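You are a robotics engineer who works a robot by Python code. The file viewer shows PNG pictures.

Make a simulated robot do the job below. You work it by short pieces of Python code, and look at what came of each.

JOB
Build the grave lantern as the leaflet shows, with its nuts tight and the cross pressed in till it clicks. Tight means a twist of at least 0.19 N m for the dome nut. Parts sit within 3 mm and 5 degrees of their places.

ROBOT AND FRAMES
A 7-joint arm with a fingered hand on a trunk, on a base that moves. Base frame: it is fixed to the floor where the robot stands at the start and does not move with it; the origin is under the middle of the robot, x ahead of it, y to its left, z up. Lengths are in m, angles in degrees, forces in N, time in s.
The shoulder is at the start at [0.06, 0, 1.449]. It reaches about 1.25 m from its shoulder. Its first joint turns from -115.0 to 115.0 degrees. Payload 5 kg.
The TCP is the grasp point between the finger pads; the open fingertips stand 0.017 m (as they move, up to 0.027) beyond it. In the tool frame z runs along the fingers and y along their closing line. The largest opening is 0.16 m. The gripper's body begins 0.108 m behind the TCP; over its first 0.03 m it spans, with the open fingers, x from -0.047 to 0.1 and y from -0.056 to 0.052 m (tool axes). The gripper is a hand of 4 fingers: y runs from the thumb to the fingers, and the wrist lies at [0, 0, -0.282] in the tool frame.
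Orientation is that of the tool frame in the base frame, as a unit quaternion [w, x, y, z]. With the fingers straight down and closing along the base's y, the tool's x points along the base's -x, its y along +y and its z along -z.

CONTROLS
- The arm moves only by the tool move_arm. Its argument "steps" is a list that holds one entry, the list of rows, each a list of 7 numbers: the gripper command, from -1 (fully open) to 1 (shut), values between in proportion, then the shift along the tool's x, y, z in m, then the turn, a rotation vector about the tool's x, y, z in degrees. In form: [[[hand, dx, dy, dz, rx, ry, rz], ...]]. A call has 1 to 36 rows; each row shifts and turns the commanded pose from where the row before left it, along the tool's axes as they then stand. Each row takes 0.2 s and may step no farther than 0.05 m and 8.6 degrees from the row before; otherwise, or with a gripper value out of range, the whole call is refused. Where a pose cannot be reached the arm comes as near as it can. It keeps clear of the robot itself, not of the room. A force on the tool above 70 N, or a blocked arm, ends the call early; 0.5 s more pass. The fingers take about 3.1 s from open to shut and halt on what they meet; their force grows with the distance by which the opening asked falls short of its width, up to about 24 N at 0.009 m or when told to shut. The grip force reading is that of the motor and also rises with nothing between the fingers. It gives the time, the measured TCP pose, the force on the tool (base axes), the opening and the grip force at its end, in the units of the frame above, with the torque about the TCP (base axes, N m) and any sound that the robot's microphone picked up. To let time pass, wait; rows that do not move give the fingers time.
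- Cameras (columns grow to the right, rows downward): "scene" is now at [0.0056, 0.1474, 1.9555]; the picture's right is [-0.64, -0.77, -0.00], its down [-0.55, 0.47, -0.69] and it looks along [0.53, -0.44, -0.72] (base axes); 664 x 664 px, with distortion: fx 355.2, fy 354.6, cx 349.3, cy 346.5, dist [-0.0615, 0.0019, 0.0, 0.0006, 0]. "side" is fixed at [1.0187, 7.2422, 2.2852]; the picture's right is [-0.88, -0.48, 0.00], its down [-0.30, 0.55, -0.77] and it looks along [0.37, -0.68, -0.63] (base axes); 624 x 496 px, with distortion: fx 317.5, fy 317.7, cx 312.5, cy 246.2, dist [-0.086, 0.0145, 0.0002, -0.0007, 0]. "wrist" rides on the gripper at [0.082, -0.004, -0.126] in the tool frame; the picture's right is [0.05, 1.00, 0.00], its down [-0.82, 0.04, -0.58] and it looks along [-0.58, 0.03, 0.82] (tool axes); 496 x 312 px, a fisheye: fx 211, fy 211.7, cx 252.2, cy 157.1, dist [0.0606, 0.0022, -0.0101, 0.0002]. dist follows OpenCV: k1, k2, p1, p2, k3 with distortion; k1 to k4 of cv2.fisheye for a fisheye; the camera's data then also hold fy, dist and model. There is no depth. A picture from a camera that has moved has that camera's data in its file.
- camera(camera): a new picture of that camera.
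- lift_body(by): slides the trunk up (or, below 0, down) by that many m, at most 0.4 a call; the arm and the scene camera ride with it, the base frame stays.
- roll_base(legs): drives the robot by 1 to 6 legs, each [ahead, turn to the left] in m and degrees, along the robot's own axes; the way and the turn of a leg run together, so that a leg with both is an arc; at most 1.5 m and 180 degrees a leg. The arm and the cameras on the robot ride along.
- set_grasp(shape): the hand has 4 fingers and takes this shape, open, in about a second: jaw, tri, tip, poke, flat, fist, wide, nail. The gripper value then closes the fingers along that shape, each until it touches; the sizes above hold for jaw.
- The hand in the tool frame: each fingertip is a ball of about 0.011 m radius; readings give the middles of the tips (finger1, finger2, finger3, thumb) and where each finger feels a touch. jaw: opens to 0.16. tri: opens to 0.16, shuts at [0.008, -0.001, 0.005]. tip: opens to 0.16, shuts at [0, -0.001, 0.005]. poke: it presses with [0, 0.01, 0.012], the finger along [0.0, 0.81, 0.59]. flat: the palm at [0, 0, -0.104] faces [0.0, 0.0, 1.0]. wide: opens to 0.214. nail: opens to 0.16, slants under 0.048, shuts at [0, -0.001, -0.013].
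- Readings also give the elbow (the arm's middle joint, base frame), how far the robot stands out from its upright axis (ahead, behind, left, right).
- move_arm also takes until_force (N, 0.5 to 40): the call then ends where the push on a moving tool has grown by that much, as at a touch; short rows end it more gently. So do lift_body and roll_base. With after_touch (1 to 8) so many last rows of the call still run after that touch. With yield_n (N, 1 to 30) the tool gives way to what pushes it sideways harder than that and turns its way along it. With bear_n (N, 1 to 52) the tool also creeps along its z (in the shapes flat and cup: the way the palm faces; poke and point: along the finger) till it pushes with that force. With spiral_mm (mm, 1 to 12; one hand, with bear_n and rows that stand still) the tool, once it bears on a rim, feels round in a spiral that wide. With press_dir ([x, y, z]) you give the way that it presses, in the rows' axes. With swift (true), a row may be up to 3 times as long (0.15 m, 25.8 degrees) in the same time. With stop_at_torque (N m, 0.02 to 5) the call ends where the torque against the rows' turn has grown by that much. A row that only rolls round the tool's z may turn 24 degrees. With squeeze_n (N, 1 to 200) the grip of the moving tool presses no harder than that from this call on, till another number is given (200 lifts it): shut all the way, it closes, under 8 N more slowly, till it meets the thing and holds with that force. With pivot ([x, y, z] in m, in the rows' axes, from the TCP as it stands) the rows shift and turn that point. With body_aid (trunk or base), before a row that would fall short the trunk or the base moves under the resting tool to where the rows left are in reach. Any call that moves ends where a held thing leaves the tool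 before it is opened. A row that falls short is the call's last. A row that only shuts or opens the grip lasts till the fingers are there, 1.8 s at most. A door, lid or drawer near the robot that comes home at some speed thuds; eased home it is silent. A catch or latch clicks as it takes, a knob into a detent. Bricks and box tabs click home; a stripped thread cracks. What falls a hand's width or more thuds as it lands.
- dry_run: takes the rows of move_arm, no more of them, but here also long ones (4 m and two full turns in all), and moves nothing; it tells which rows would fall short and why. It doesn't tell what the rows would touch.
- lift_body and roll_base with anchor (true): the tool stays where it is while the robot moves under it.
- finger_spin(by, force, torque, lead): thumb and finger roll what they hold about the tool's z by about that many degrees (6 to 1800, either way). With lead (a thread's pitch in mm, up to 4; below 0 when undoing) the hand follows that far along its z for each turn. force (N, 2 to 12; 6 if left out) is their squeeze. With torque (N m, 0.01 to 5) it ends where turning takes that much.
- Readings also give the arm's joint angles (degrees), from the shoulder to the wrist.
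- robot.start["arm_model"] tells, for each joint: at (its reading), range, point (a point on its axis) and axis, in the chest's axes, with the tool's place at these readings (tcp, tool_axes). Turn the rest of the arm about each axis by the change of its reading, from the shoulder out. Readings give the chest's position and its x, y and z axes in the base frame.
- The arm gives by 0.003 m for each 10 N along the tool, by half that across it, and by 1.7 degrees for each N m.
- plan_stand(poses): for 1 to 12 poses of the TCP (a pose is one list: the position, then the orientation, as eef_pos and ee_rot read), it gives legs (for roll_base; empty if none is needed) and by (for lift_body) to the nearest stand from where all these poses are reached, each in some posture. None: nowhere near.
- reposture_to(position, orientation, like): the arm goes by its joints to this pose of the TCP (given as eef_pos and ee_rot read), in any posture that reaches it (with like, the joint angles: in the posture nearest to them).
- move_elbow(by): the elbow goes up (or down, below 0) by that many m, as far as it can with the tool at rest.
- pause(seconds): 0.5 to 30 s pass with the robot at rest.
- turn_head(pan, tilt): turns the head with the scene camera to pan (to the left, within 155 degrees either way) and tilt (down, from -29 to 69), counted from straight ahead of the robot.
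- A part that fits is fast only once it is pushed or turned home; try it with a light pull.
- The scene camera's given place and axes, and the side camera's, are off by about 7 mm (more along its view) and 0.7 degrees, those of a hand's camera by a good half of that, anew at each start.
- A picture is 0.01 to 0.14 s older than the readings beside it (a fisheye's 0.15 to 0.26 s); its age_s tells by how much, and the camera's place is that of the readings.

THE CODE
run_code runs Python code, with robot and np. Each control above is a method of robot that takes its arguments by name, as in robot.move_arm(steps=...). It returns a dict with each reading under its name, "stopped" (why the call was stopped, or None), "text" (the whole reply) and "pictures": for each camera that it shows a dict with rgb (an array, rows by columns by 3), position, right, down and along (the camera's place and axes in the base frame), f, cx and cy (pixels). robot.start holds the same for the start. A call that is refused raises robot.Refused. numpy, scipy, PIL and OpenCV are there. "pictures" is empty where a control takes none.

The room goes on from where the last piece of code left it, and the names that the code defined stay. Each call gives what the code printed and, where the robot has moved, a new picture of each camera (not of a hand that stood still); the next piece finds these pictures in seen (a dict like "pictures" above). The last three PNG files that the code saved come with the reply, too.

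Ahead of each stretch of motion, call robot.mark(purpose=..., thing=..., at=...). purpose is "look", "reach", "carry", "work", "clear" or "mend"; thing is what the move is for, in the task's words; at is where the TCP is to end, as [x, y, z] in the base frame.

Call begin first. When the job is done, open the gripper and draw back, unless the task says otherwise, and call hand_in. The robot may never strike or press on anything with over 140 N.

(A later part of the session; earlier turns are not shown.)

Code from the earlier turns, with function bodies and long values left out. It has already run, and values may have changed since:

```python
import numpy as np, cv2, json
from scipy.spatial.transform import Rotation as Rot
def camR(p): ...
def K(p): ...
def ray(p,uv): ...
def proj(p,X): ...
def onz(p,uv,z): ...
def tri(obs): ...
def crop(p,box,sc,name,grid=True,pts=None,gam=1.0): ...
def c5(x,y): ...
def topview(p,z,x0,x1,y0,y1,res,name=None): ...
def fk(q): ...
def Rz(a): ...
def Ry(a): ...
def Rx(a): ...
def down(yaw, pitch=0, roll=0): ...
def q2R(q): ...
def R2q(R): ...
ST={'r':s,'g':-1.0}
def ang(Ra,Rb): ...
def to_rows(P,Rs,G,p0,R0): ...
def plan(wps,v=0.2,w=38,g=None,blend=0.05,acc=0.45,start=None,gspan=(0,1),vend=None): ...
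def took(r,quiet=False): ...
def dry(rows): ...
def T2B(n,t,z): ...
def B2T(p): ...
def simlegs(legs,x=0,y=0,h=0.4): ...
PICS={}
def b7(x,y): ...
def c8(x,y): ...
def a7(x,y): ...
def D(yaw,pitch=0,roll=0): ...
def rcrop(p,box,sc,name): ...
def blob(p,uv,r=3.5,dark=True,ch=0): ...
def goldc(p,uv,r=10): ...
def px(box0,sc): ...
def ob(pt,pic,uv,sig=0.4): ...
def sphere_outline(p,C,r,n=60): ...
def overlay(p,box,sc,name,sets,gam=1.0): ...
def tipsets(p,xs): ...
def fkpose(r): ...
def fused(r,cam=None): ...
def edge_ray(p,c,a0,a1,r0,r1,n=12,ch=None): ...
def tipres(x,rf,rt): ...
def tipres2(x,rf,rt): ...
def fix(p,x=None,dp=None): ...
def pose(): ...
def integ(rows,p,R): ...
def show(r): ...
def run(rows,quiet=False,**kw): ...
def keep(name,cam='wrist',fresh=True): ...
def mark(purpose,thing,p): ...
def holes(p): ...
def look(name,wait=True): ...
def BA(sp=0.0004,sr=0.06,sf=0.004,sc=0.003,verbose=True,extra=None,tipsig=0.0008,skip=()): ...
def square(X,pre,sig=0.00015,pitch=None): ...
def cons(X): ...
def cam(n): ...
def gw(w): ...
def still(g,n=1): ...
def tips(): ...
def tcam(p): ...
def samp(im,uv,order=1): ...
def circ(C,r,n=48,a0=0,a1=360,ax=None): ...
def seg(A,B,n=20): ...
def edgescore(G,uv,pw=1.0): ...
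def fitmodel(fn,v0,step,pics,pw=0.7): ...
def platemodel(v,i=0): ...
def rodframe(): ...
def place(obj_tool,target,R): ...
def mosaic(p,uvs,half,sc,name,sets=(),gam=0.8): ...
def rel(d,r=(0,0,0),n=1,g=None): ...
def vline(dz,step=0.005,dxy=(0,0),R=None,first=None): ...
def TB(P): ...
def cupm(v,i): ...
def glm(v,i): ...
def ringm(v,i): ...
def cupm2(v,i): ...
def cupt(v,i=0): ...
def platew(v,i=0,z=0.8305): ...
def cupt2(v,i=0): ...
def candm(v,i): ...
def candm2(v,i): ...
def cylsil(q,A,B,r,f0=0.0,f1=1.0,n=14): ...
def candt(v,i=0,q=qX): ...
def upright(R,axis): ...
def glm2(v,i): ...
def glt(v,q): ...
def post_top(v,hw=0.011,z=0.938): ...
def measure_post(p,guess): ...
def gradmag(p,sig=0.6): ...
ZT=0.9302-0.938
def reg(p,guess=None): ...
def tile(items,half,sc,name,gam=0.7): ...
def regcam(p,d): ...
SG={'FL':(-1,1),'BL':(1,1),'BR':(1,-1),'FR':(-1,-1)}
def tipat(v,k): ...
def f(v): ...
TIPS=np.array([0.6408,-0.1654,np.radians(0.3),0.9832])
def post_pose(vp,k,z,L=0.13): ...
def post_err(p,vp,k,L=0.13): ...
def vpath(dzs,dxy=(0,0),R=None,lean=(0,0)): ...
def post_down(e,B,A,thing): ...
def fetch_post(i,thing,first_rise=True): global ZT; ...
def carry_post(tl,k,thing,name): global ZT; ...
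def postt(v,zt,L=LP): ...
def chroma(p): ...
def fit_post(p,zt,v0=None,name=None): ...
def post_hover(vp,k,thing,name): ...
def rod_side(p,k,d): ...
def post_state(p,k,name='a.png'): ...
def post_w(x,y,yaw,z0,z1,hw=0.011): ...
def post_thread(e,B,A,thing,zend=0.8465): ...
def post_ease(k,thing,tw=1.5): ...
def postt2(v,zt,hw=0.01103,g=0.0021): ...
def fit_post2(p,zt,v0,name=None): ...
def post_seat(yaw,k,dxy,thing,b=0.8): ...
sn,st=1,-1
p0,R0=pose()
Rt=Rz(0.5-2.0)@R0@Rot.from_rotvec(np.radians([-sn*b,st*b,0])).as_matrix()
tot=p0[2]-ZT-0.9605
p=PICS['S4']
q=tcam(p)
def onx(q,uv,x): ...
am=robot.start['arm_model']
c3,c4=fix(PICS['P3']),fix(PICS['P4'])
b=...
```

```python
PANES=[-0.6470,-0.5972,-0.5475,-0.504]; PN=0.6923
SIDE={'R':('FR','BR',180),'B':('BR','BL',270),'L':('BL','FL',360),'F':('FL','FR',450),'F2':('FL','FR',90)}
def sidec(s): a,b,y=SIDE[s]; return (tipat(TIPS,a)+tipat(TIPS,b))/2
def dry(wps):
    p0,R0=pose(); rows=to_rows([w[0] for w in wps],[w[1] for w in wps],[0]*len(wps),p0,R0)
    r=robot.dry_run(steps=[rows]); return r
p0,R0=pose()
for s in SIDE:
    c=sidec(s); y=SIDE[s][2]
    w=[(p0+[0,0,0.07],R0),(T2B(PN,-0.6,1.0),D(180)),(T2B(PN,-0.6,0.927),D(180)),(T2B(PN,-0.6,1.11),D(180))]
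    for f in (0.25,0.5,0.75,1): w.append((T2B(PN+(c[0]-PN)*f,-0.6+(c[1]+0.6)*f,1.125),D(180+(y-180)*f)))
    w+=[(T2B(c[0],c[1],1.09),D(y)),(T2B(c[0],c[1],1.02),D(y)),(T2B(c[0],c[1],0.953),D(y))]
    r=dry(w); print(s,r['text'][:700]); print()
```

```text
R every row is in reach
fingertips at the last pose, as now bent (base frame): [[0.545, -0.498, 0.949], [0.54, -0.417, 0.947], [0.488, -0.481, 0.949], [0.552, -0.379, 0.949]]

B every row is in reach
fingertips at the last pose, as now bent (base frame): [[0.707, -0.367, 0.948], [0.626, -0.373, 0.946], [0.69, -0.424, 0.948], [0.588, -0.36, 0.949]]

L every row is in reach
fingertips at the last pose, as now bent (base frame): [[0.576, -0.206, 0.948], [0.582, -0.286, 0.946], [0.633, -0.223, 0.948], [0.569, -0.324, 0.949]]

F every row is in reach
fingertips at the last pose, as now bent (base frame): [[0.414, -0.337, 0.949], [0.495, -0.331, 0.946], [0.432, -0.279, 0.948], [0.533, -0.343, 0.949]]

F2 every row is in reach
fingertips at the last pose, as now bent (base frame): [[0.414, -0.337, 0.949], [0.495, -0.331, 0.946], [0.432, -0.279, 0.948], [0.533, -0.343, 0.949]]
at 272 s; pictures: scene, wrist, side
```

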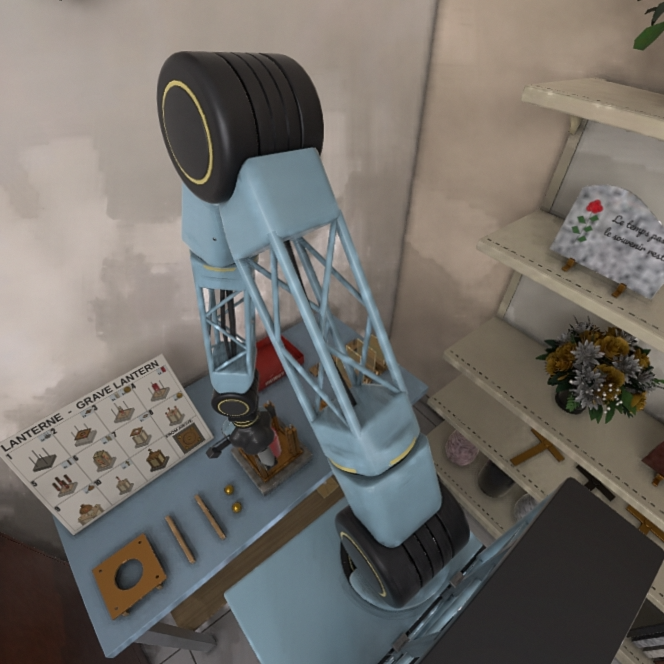

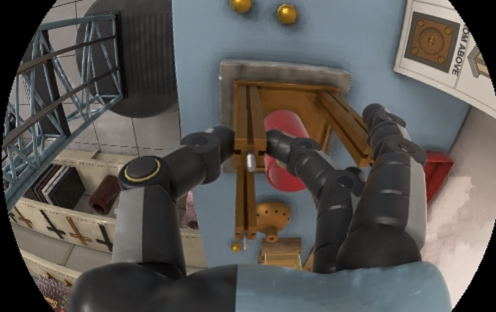

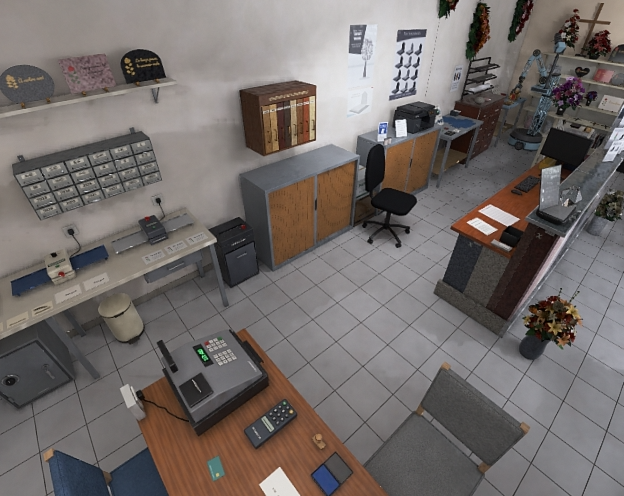

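```python
sc_=seen['scene']
crop(sc_,(380,180,600,460),4,'a.png',gam=0.9)
crop(PICS['Wp2'],(0,120,280,300),4,'b.png',gam=0.8)
crop(PICS['P4'],(0,60,330,280),4,'c.png',gam=0.8)
```

```text
at 272 s; pictures: a.png, b.png, c.png
```

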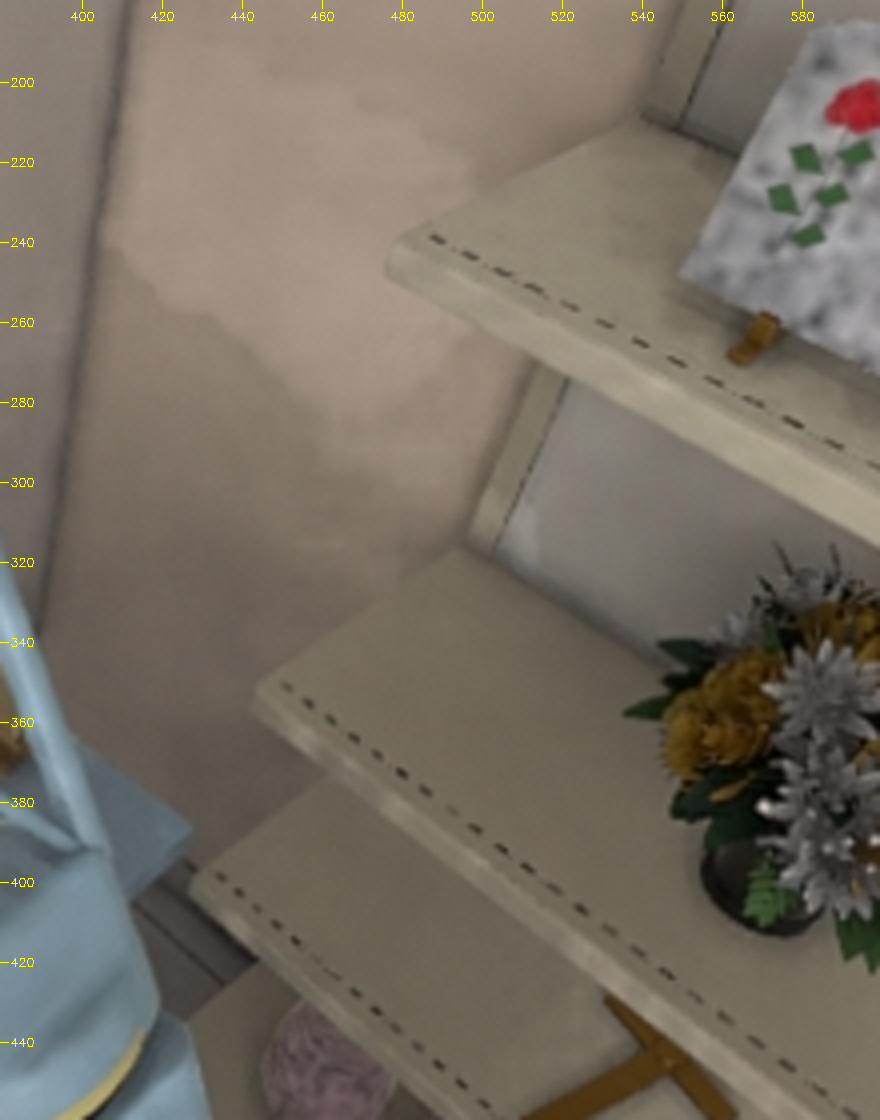

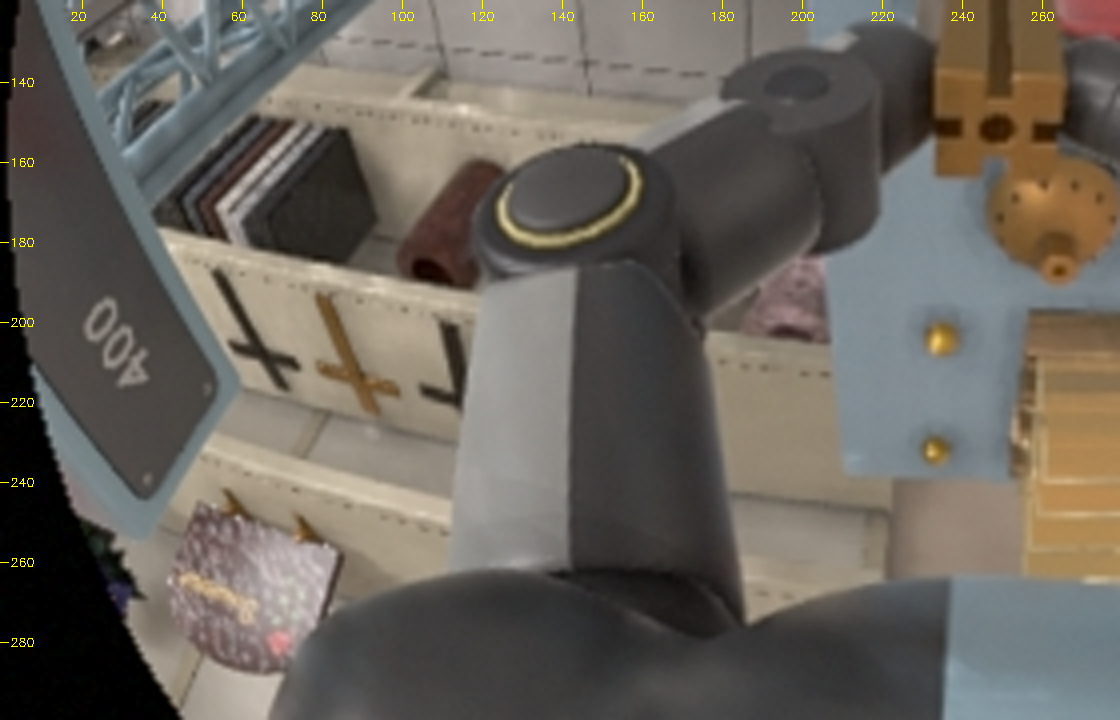

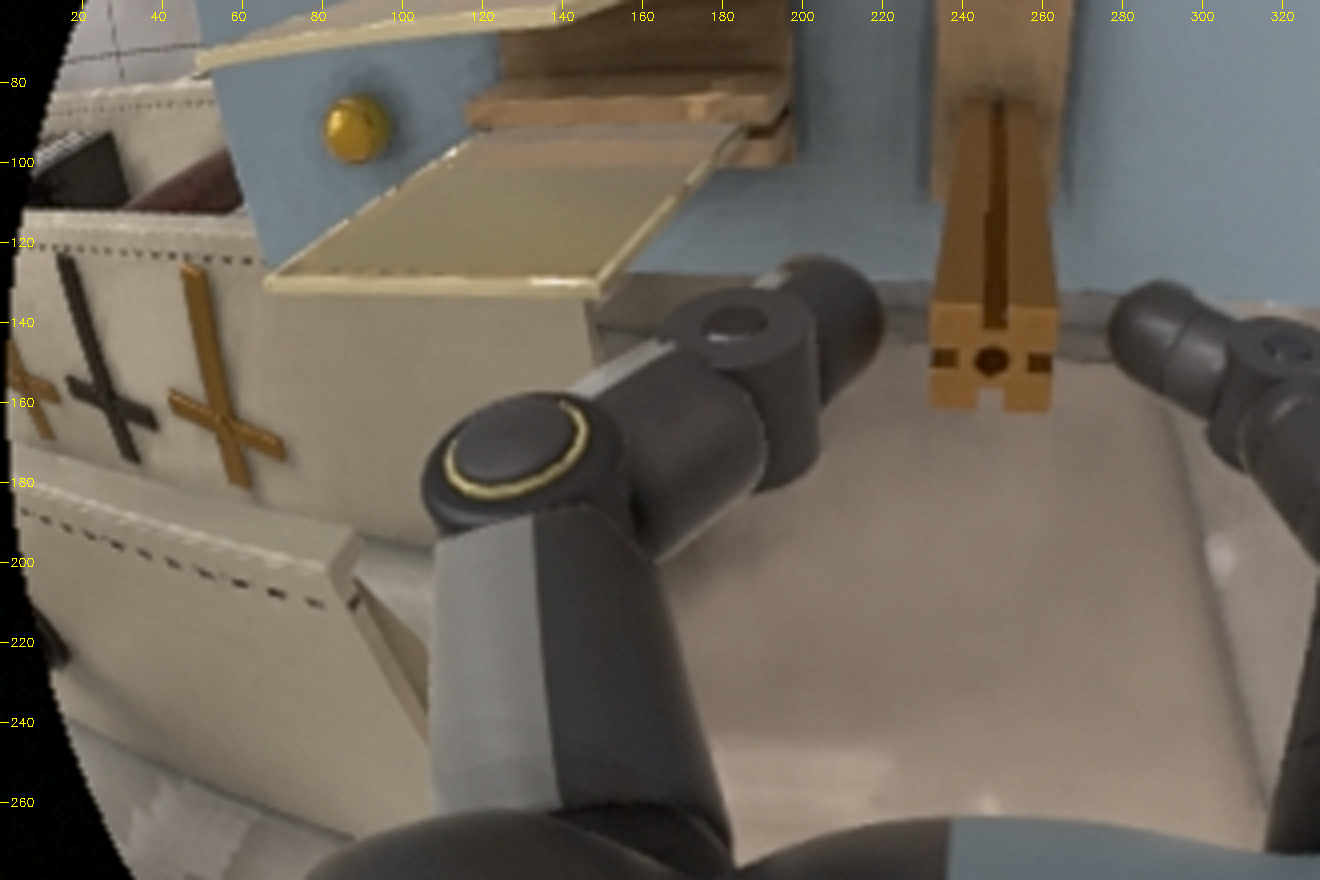

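```python
X,res=tri([(sc_,(443,352)),(fix(PICS['P4']),(81,202))]); print(B2T(X),res)
X,res=tri([(sc_,(493,316)),(fix(PICS['P4']),(107,268))]); print(B2T(X),res)
```

```text
[ 0.5436 -0.8065  0.8743] [array([ 0.5, -1. ]), array([-0.1, -2.4])]
[ 0.5013 -1.042   0.901 ] [array([-0.9,  4.4]), array([1.5, 6.8])]
at 272 s; pictures: none, as the robot has not moved
```

```python
p0,R0=pose(); mark('clear','post 4',p0)
run(still(gw(0.036)))
p0,R0=pose(); pf=T2B(PN,PANES[0],0.966); Rg=D(180.3)
mark('reach','pane 1',pf)
run(plan([([p0[0],p0[1],1.024],None),(pf+[0,0,0.05]+T2B(-0.005,0.02,0),Rg),(pf,Rg)],v=0.22,acc=0.3,blend=[0.018,0.04],g=gw(0.016),gspan=(0.3,0.8)))
p=look('Q1')
def panew(v,z=0.9325,hw=0.0428,ht=0.0015):
    n,t,yaw=v[:3]; R=Rz(np.degrees(yaw)); o=np.array([n,t,z]); P=lambda a,b:TB(o+R@[a,b,0])
    return [seg(P(-hw,-ht),P(hw,-ht),40),seg(P(-hw,ht),P(hw,ht),40),seg(P(hw,-ht*.6),P(hw,ht*.6),4),seg(P(-hw,-ht*.6),P(-hw,ht*.6),4)]
c=fix(p); overlay(p,(190,40,310,200),6,'a.png',[np.vstack([proj(c,l) for t in PANES for l in panew([PN,t,0.005])])],gam=0.8); print(ST['r']['fingertips'])
```

```text
t 273.7 ntz [ 0.5903 -0.1158  0.9551] ypr [-90.13   0.41   1.79] F [ 0.4 -0.2 -0.1] M [ 0.04 -0.02  0.  ] w 0.0364 gf 0.1 q [2.6, 29.3, 11.2, 143.9, -47.8, 8.2, 51.7]  
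   | mean force: [0.1, -0.11, 0.43]
t 278.2 ntz [ 0.6905 -0.6462  0.9654] ypr [-179.9    -0.     -0.02] F [-0.4  0.2 -0.4] M [-0.01 -0.01 -0.04] w 0.0159 gf 0.1 q [47.7, 46.0, 6.8, 97.2, -8.0, 37.3, 50.3]  
[[0.0298, 0.1254, -0.0146], [0.0002, 0.0186, 0.0057], [-0.0306, 0.1247, -0.0152], [-0.0007, -0.0204, 0.005]]
at 279 s; pictures: scene, wrist, side, a.png
```

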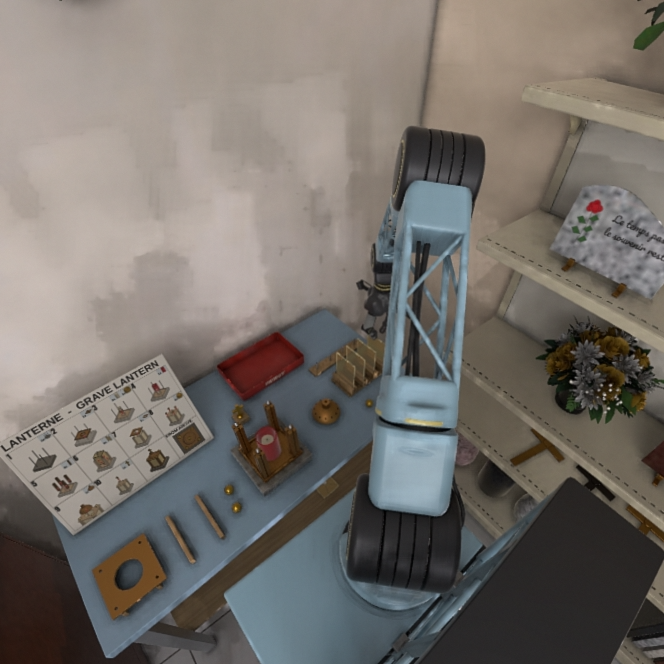

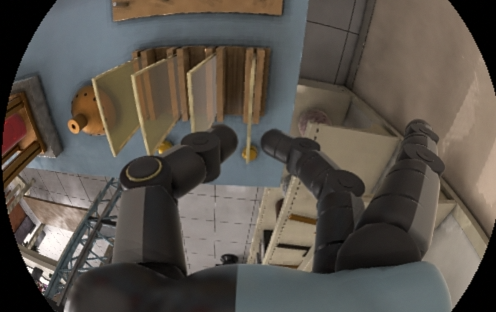

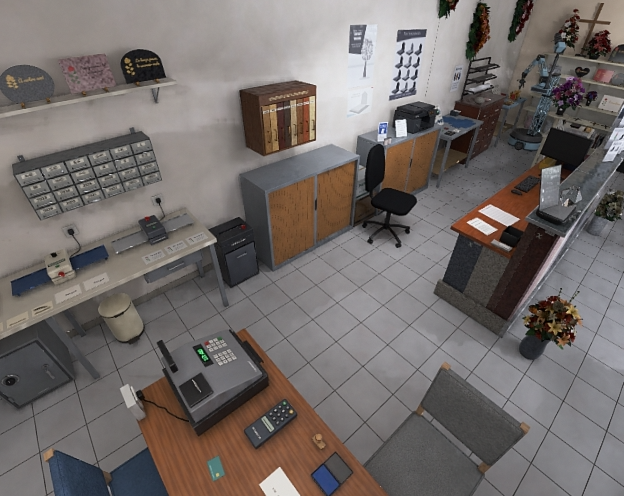

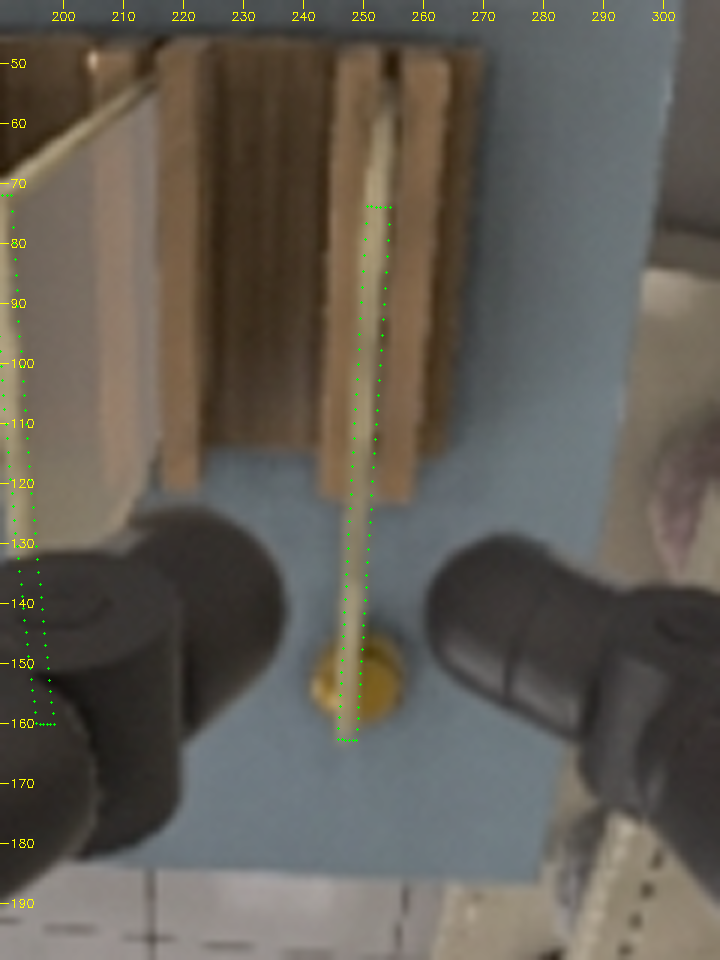

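```python
def meas_pane(p,t0):
    v,sc=fitmodel(lambda v,i:panew([PN,v[0],v[1]])[:2],[t0,0.005],[.0005,.006],[fix(p)]); print('pane t',round(v[0],4),'yaw',np.degrees(v[1]).round(2),round(sc,3)); return v,sc
v,sc=meas_pane(p,PANES[0])
Rg=D(180+np.degrees(v[1])); pg=place([0,-0.0009,0.005],T2B(PN,v[0],0.9205),Rg)
mark('reach','pane 1',pg)
run(plan([(pg+[0,0,0.02],Rg),(pg,Rg)],v=0.1,acc=0.2),)
p=look('Q2'); v,sc=meas_pane(p,v[0]); tl=p['tR'].T@(T2B(PN,v[0],0.9325)-p['tp']); print(tl)
c=fix(p); overlay(p,(160,30,310,220),5,'a.png',[np.vstack([proj(c,l) for l in panew([PN,v[0],v[1]])])],gam=0.8)
```

```text
pane t -0.6464 yaw 0.12 0.386
t 280.2 ntz [ 0.6922 -0.6475  0.9253] ypr [-179.89    0.01    0.01] F [0.4 1.1 0.8] M [0.   0.   0.04] w 0.0159 gf 0.2 q [47.5, 49.5, 6.6, 96.3, -8.9, 34.7, 51.0]  
pane t -0.6465 yaw 0.11 0.353
[ 0.0001 -0.0014 -0.0074]
at 281 s; pictures: scene, wrist, side, a.png
```

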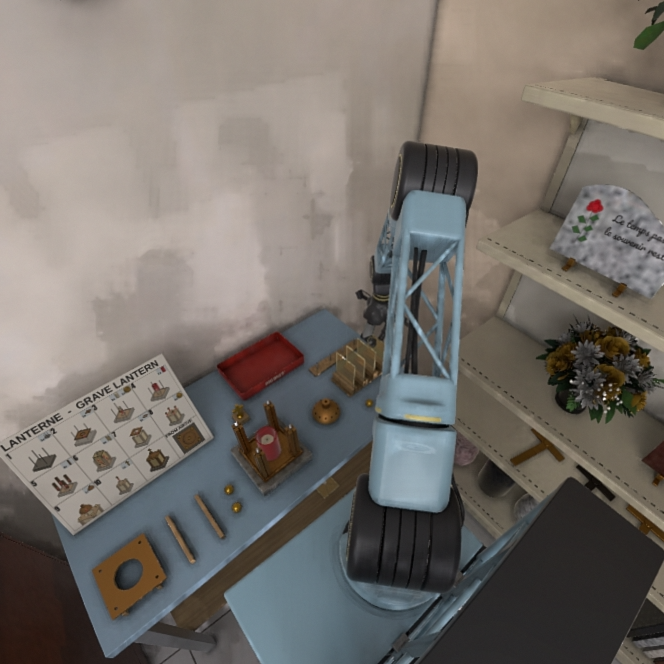

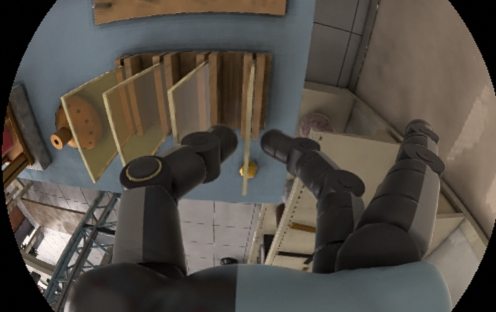

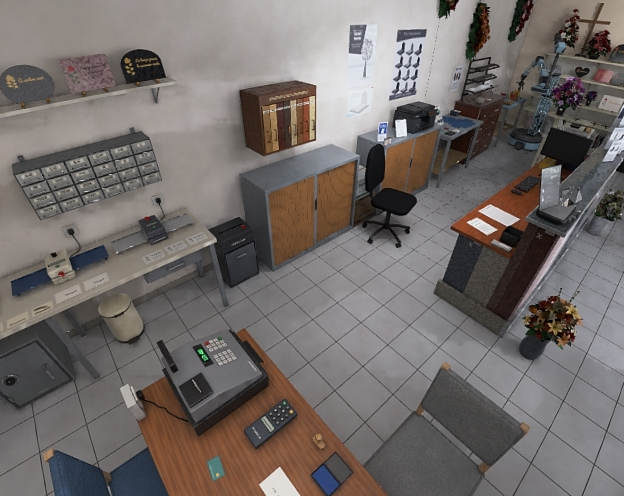

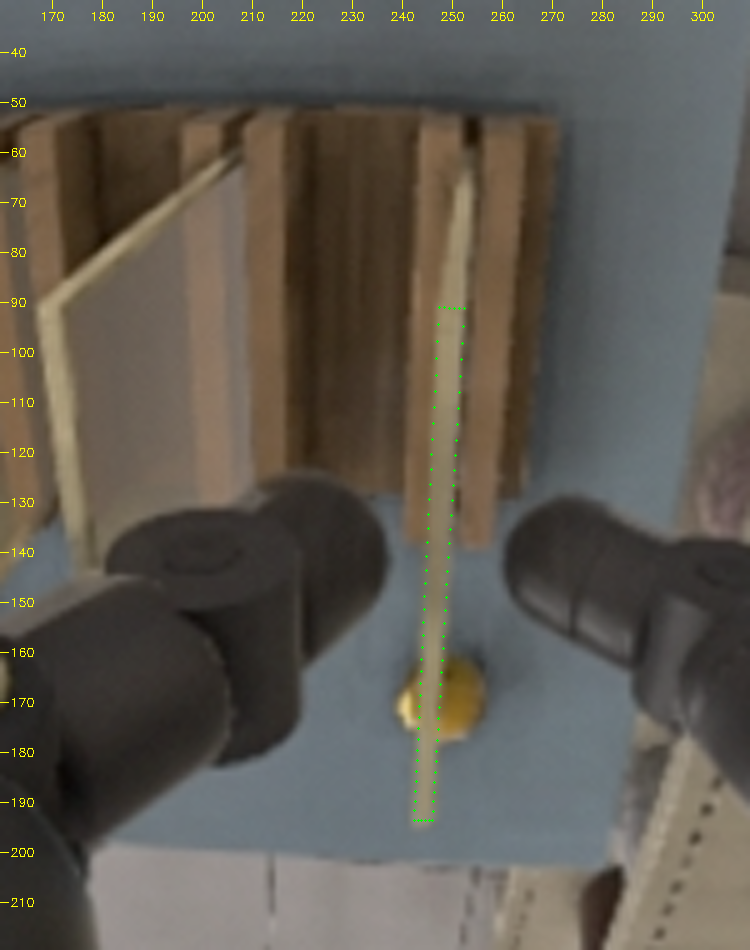

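```python
HP=0.127
def carry_pane(tl,s,thing,name,y0=180):
    global ZP
    ZP=tl[2]
    rows=rel([0,tl[1]+0.0002,0],g=gw(0.010)) if abs(tl[1]+0.0002)>0.0006 else []
    run(rows+still(1.0),squeeze_n=11); print(ST['r']['fingertips'])
    if ST['r']['width']<0.0003 and 'touch' not in ST['r']['text']: print('NO GRIP'); return None
    p0,R0=pose(); c=sidec(s); Rt=D(SIDE[s][2]+0.3); ph=T2B(c[0],c[1],0.9925+HP+ZP)
    mark('carry',thing,ph)
    run(plan([(p0+[0,0,0.19],None),(ph+[0,0,0.004]+T2B(0,-0.03,0),Rt),(ph,Rt)],v=0.18,acc=0.25,blend=[0.06,0.02]))
    return look(name)
p=carry_pane(tl,'R','pane 1','Q3')
crop(p,(190,20,310,210),6,'a.png',gam=0.8); print(ST['r']['fingertips'])
```

```text
t 282.2 ntz [ 0.692  -0.6471  0.9246] ypr [-179.92   -0.04    0.01] F [-1.1 -0.6 -0.4] M [-0.04  0.01  0.01] w 0.0001 gf 10.8 q [47.5, 49.5, 6.6, 96.5, -8.8, 34.5, 51.0]  
   | touch: [-, [0.0004, 0.0022, 0.0064], -, [0.0005, -0.0013, 0.004]]
[[0.031, 0.12, -0.0117], [0.0, 0.0103, 0.0061], [-0.0298, 0.1203, -0.0112], [0.0004, -0.0123, 0.0042]]
t 286.9 ntz [ 0.6403 -0.2153  1.1112] ypr [-179.84   -0.      0.06] F [-0.   0.1 -1.3] M [ 0.02 -0.02 -0.01] w 0.0006 gf 10.9 q [20.3, 12.8, 15.5, 133.6, -6.2, 34.2, 86.8]  
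   | touch: [-, [-0.0004, 0.0017, 0.0046], -, [0.0, -0.0004, 0.0042]]
[[0.0305, 0.0955, 0.0034], [0.0, 0.0103, 0.0061], [-0.0293, 0.0947, 0.004], [0.0002, -0.0113, 0.0028]]
at 287 s; pictures: scene, wrist, side, a.png
```

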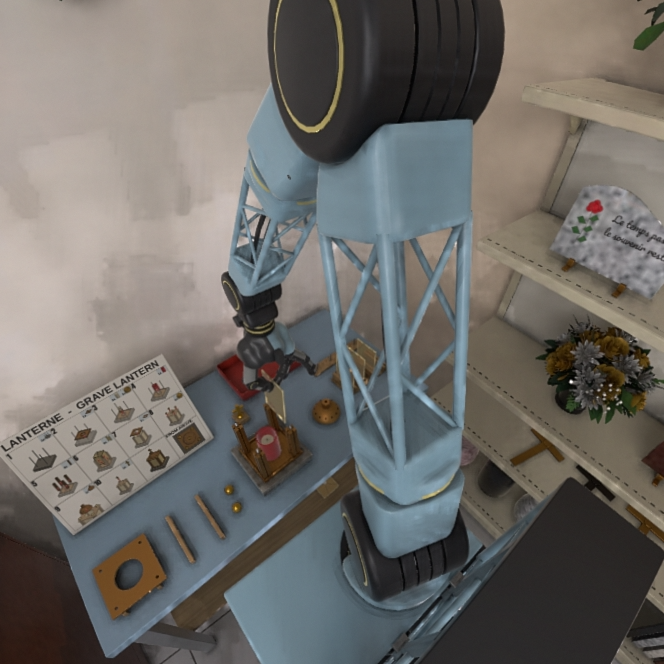

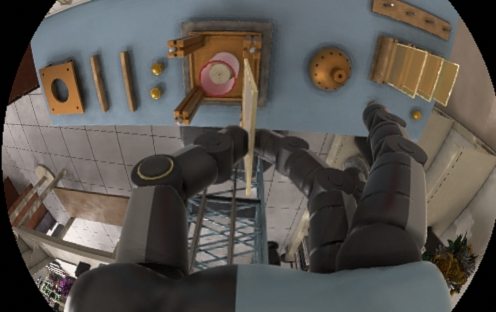

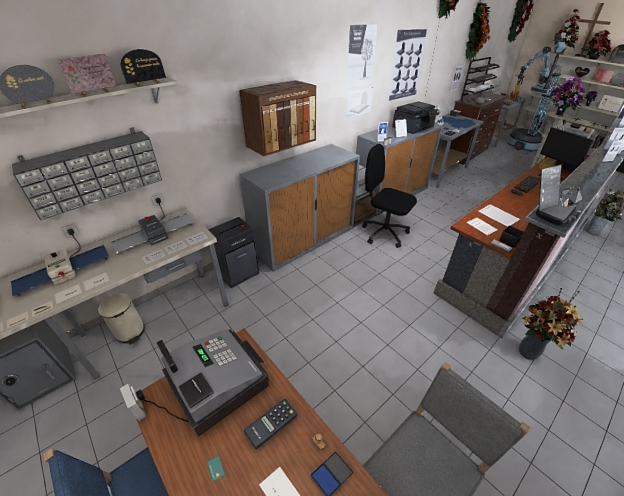

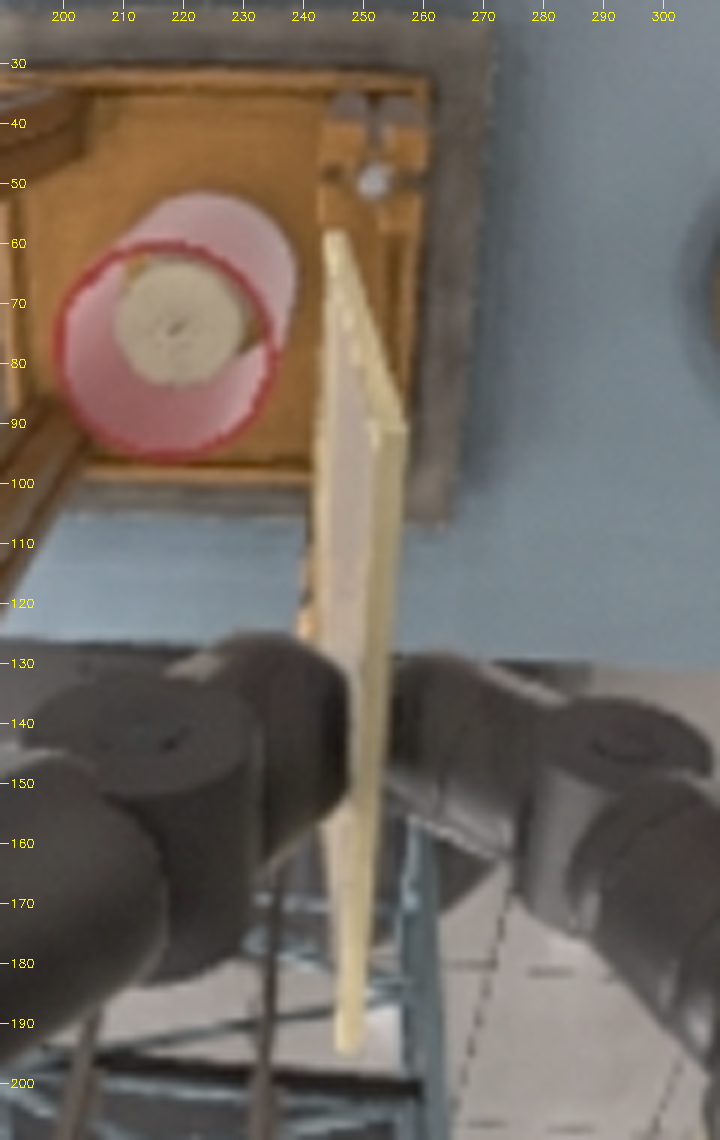

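```python
PW=0.0428; PT=0.0016
def paneT(v,H=None):
    x0,y0,rx,ry,rz=v[:5]; H=v[5] if H is None else H
    R=Rot.from_rotvec([rx,ry,rz]).as_matrix(); o=np.array([x0,y0,ZP]); return (lambda a,b,c:o+R@np.array([a,b,c])),R,H
def panet(v):
    P,R,H=paneT(v); w,t=PW,PT
    return [seg(P(w*.95,-t,0),P(.012,-t,0),20),seg(P(w*.95,t,0),P(.012,t,0),20),seg(P(-.015,-t,0),P(-w*.95,-t,0),20),seg(P(-.015,t,0),P(-w*.95,t,0),20),
            seg(P(w,-t,0.003),P(w,-t,H*.4),16),seg(P(w,t,0.003),P(w,t,H*.4),16),seg(P(w,-t,H*.4),P(w,-t,H*.97),16),seg(P(w,t,H*.4),P(w,t,H*.97),16),
            seg(P(w,-t*.5,H),P(w,t*.5,H),4),seg(P(-w,-t*.5,0),P(-w,t*.5,0),4),seg(P(w,-t*.5,0),P(w,t*.5,0),4),
            seg(P(w*.9,-t,H),P(0,-t,H),16),seg(P(0,-t,H),P(-w*.9,-t,H),16),seg(P(-w,-t,H*.05),P(-w,-t,H*.4),16)]
def pane_init(p,ntop,ftop,nbot):
    q=tcam(p)
    def f(u):
        P,R,H=paneT(u); return np.r_[proj(q,P(PW,0,0))[0]-ntop,proj(q,P(-PW,0,0))[0]-ftop,proj(q,P(PW,0,H))[0]-nbot,u[3]*30]
    from scipy.optimize import least_squares
    so=least_squares(f,[0,0,0,0,0,HP],x_scale=[.001,.001,.01,.01,.01,.001]); print('init',(so.x*[1e3,1e3,57.3,57.3,57.3,1e3]).round(2),so.fun.round(2)); return so.x
def fit_pane(p,v0,name=None,free=(0,1,2,4,5)):
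    q=tcam(p); free=list(free); st=np.array([.0003,.0003,.003,.003,.004,.001])
    def mk(u): v=np.array(v0,float); v[free]=u; return v
    u,sc=fitmodel(lambda u,i:panet(mk(u)),np.array(v0)[free],st[free],[q]); v=mk(u)
    P,R,H=paneT(v); print('pane',(v*[1e3,1e3,57.3,57.3,57.3,1e3]).round(2),'near/far bottom',(P(PW,0,H)*1e3).round(2),(P(-PW,0,H)*1e3).round(2),round(sc,3))
    if name: overlay(p,(215,30,285,205),7,name,[np.vstack([proj(q,l) for l in panet(v)])],gam=0.9)
    return v,sc
v0=pane_init(p,(254.3,90.5),(247.3,195),(245.3,57.8)); vpn,sc=fit_pane(p,v0,'a.png')
ZTOP=0.9625
def ptop(p,k,g=None,pr=True):
    c=fix(p); tp=tipat(TIPS,k) if g is None else g
    v,sc=fitmodel(lambda v,i:post_top([v[0],v[1],v[2],ZTOP])[1:],[tp[0],tp[1],0.005],[.0004,.0004,.02],[c])
    if pr: print(k,((v[:2]-tipat(TIPS,k)[:2])*1e3).round(2),np.degrees(v[2]).round(2),round(sc,3))
    return v
c=fix(p); vs={k:ptop(p,k) for k in('BL','BR','FL')}
overlay(p,(155,20,275,135),9,'b.png',[np.vstack([proj(c,l) for k in vs for l in post_top([*vs[k],ZTOP])[1:]]),np.vstack([proj(c,l) for l in post_top([*tipat(TIPS,'FR')[:2],0,ZTOP])[1:]]),np.vstack([proj(c,circ(TB(tipat(TIPS,k)),.0018,16)) for k in SG])],gam=0.8)
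print(reg(p))
s_=seen['scene']; P,R,H=paneT(vpn); W=lambda a:p['tp']+p['tR']@a
overlay(s_,(235,360,315,480),9,'c.png',[np.vstack([proj(s_,seg(W(P(*a)),W(P(*b)),12)) for a,b in[((PW,0,0),(PW,0,H)),((PW,0,H),(-PW,0,H)),((-PW,0,H),(-PW,0,0)),((-PW,0,0),(PW,0,0))]]),np.vstack([proj(s_,TB(tipat(TIPS,k))) for k in SG])])
```

```text
init [  0.13   1.34   3.63  -1.45   0.06 151.86] [-0.01  0.27  0.02 -0.49 -0.    0.   -0.76]
pane [ -0.59   1.64   3.59  -1.45   0.41 155.23] near/far bottom [ 38.31  -7.82 148.52] [-47.26  -8.37 146.34] 0.468
BL [-1.53  0.12] -0.4 0.399
BR [-1.46  1.58] -1.01 0.27
FL [-2.46  0.49] -1.84 0.374
(array([-0.0005,  0.0008]), np.float64(0.31737461128463085))
at 287 s; pictures: a.png, b.png, c.png
```

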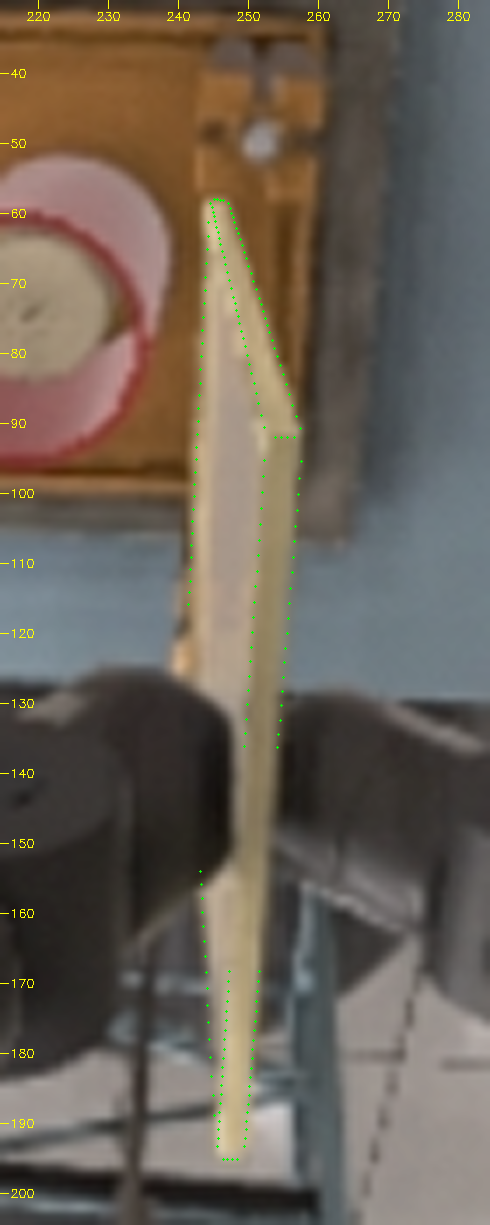

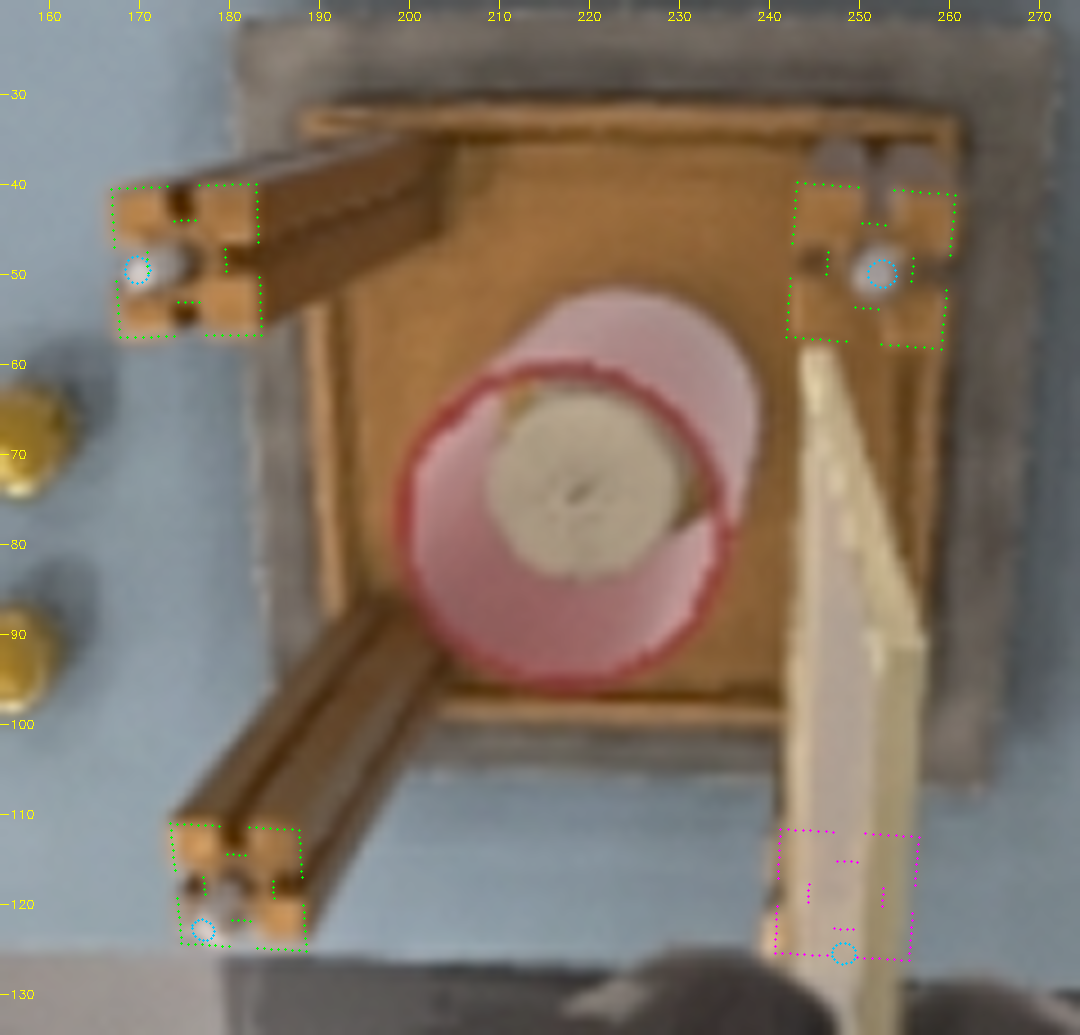

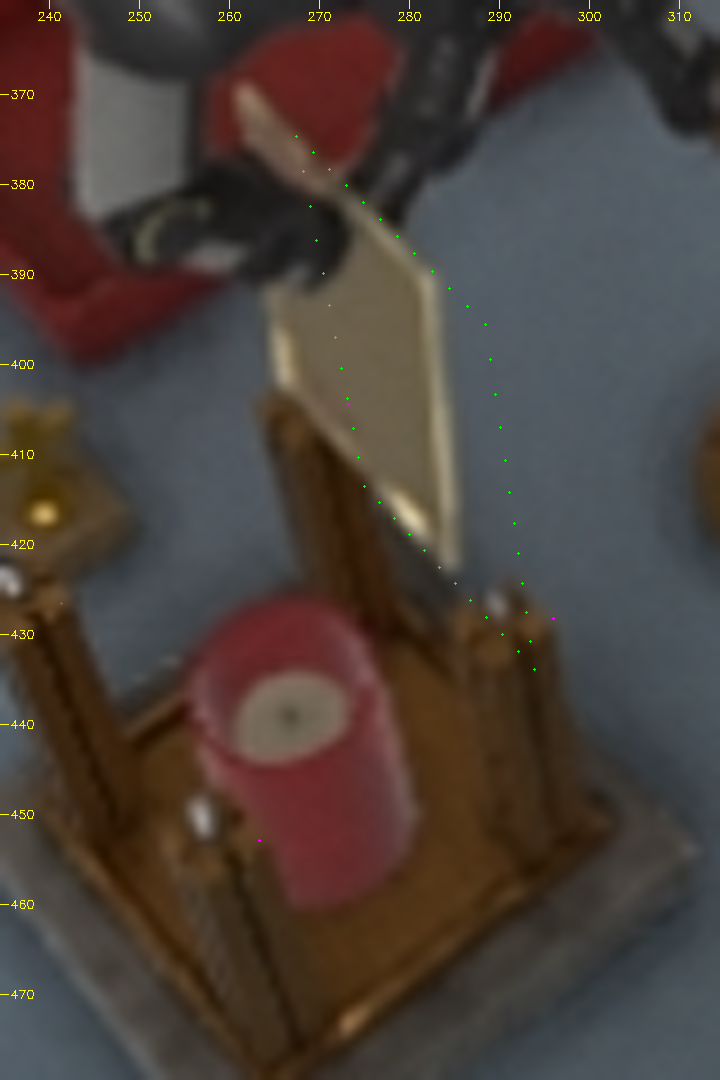

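```python
PW=0.0431
vpn=np.array([0,0.0016,0.063,0.01,0.005,HP]); vpn,sc=fit_pane(p,vpn,None,free=(0,1,2,3,4))
def pane_target(vpn,s,d,zb,yaw=0.3):
    P,Rp,H=paneT(vpn); Rt=D(SIDE[s][2]+yaw)@Rp.T; c=sidec(s)
    return place(P(0,0,H),T2B(c[0]+d[0],c[1]+d[1],zb),Rt),Rt
pt,Rt=pane_target(vpn,'R',(-0.001,0.0009),ZTOP+0.004)
mark('carry','pane 1',pt)
p0,R0=pose(); run(plan([(pt+[0,0,0.014],Rt),(pt,Rt)],v=0.05,acc=0.08,w=8,blend=0.008))
p=look('Q4'); vpn,sc=fit_pane(p,vpn,'a.png',free=(0,1,2,3,4))
c=fix(p); vs={k:ptop(p,k) for k in('BL','BR','FL','FR')}
overlay(p,(225,30,280,140),10,'b.png',[np.vstack([proj(c,l) for k in vs for l in post_top([*vs[k],ZTOP])[1:]]),np.vstack([proj(c,circ(TB(tipat(TIPS,k)),.0018,16)) for k in SG])],gam=0.8)
crop(p,(225,30,280,140),10,'c.png',gam=0.8)
print(reg(p)); P,R,H=paneT(vpn); W=lambda a:B2T(p['tp']+p['tR']@a); print(W(P(PW,0,H)),W(P(-PW,0,H)),vs['BR'],vs['FR'])
```

```text
pane [ -0.54   1.63   4.07   0.15   0.24 127.  ] near/far bottom [ 42.91  -7.19 119.12] [-43.29  -7.56 119.34] 0.46
Traceback (most recent call last):
  File "code22", line 17, in show
    p,R=pose(); e=Rot.from_matrix(Rz(-PHI)@R@RD).as_euler('ZYX',degrees=True)
        ~~~~^^
  File "code22", line 6, in pose
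    p,R=fused(r,cam)
        ~~~~~^^^^^^^
  File "code20", line 6, in fused
    p,R,_=fk(r['joint angles']); cp=CH['p'].copy()
          ~~^^^^^^^^^^^^^^^^^^^
  File "code4", line 7, in fk
    pts.append(R@PT[i]+t)
                 ~~^^^
TypeError: 'float' object is not subscriptable
at 289 s; pictures: scene, wrist, side
```

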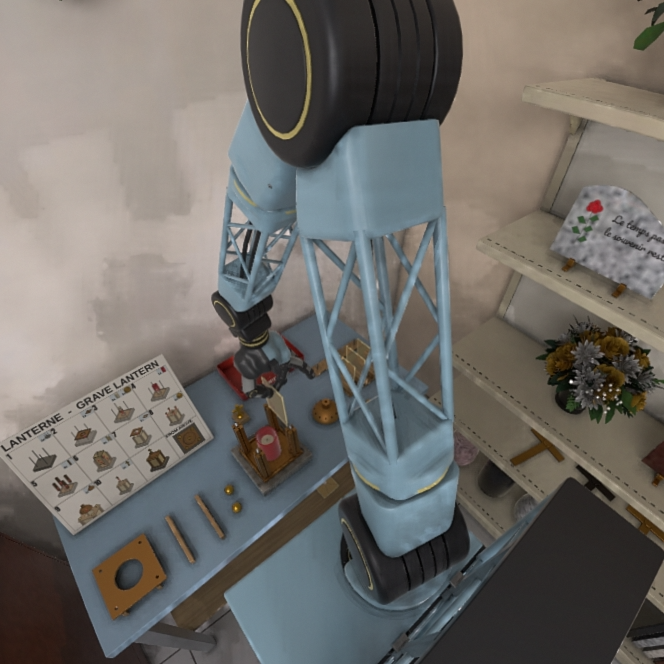

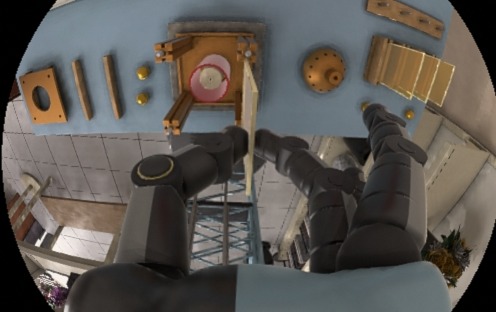

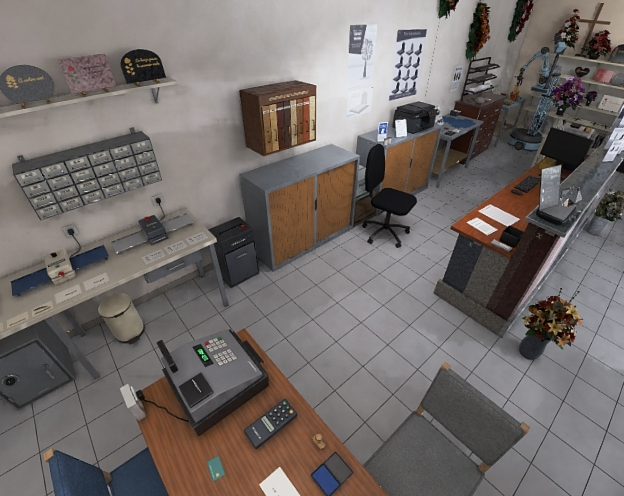

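```python
PT=np.array(robot.start['arm_model']['point'])
import types
used=set()
for nm,f in list(globals().items()):
    if isinstance(f,types.FunctionType) and f.__globals__ is globals():
        def names(co):
            s=set(co.co_names)
            for c_ in co.co_consts:
                if isinstance(c_,types.CodeType): s|=names(c_)
            return s
        used|={n for n in names(f.__code__) if n in globals() and not callable(globals()[n]) and not isinstance(globals()[n],types.ModuleType)}
print(sorted(used))
```

```text
['AM', 'AX', 'CAL', 'CH', 'DP', 'EST', 'GL', 'HP', 'I0', 'LOG', 'LOOSE', 'LP', 'LY', 'OBS', 'PHI', 'PICS', 'PLREF', 'PN', 'POSTS', 'PT', 'PTS', 'PW', 'Q0', 'RC0', 'RD', 'SG', 'SIDE', 'ST', 'TC0', 'TIPE', 'TIPS', 'VPL', 'ZB', 'ZP', 'ZT', 'ZTOP', 'p', 'robot', 'seen', 'x']
at 289 s; pictures: none, as the robot has not moved
```

```python
PTH=0.0016
def panet(v):
    P,R,H=paneT(v); w,t=PW,PTH
    return [seg(P(w*.95,-t,0),P(.012,-t,0),20),seg(P(w*.95,t,0),P(.012,t,0),20),seg(P(-.015,-t,0),P(-w*.95,-t,0),20),seg(P(-.015,t,0),P(-w*.95,t,0),20),
            seg(P(w,-t,0.003),P(w,-t,H*.4),16),seg(P(w,t,0.003),P(w,t,H*.4),16),seg(P(w,-t,H*.4),P(w,-t,H*.97),16),seg(P(w,t,H*.4),P(w,t,H*.97),16),
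            seg(P(w,-t*.5,H),P(w,t*.5,H),4),seg(P(-w,-t*.5,0),P(-w,t*.5,0),4),seg(P(w,-t*.5,0),P(w,t*.5,0),4),
            seg(P(w*.9,-t,H),P(0,-t,H),16),seg(P(0,-t,H),P(-w*.9,-t,H),16),seg(P(-w,-t,H*.05),P(-w,-t,H*.4),16)]
show(ST['r'])
p=look('Q4'); vpn,sc=fit_pane(p,vpn,'a.png',free=(0,1,2,3,4))
c=fix(p); vs={k:ptop(p,k) for k in('BL','BR','FL','FR')}
overlay(p,(225,30,280,140),10,'b.png',[np.vstack([proj(c,l) for k in vs for l in post_top([*vs[k],ZTOP])[1:]]),np.vstack([proj(c,circ(TB(tipat(TIPS,k)),.0018,16)) for k in SG])],gam=0.8)
crop(p,(225,30,280,140),10,'c.png',gam=0.8)
print(reg(p)); P,R,H=paneT(vpn); W=lambda a:B2T(p['tp']+p['tR']@a); print(W(P(PW,0,H)),W(P(-PW,0,H)),vs['BR'],vs['FR'])
```

```text
t 289.4 ntz [ 0.6418 -0.2122  1.088 ] ypr [-179.46    0.1     3.98] F [-0.2  0.5 -1.4] M [ 0.03  0.01 -0.02] w 0.0006 gf 11.2 q [14.8, 15.2, 12.7, 134.5, -14.2, 31.1, 96.1]  
   | touch: [-, [0.0001, 0.0021, 0.0051], -, [0.0003, -0.0012, 0.0034]]
pane [ -0.66   1.8    4.37  -0.34   0.33 127.  ] near/far bottom [ 41.71  -7.66 119.45] [-44.48  -8.13 118.92] 0.505
BL [-1.3  -0.05] -1.4 0.399
BR [-0.42  0.16] 3.17 0.205
FL [-2.04  0.46] -0.81 0.437
FR [6.32 3.48] -11.17 0.256
(array([-0.0002,  0.0006]), np.float64(0.2789491932897765))
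[ 0.6833 -0.2127  0.9683] [ 0.5971 -0.213   0.9689] [ 0.6906 -0.215   0.0554] [ 0.5974 -0.2122 -0.1949]
at 290 s; pictures: scene, wrist, side, a.png, b.png, c.png
```

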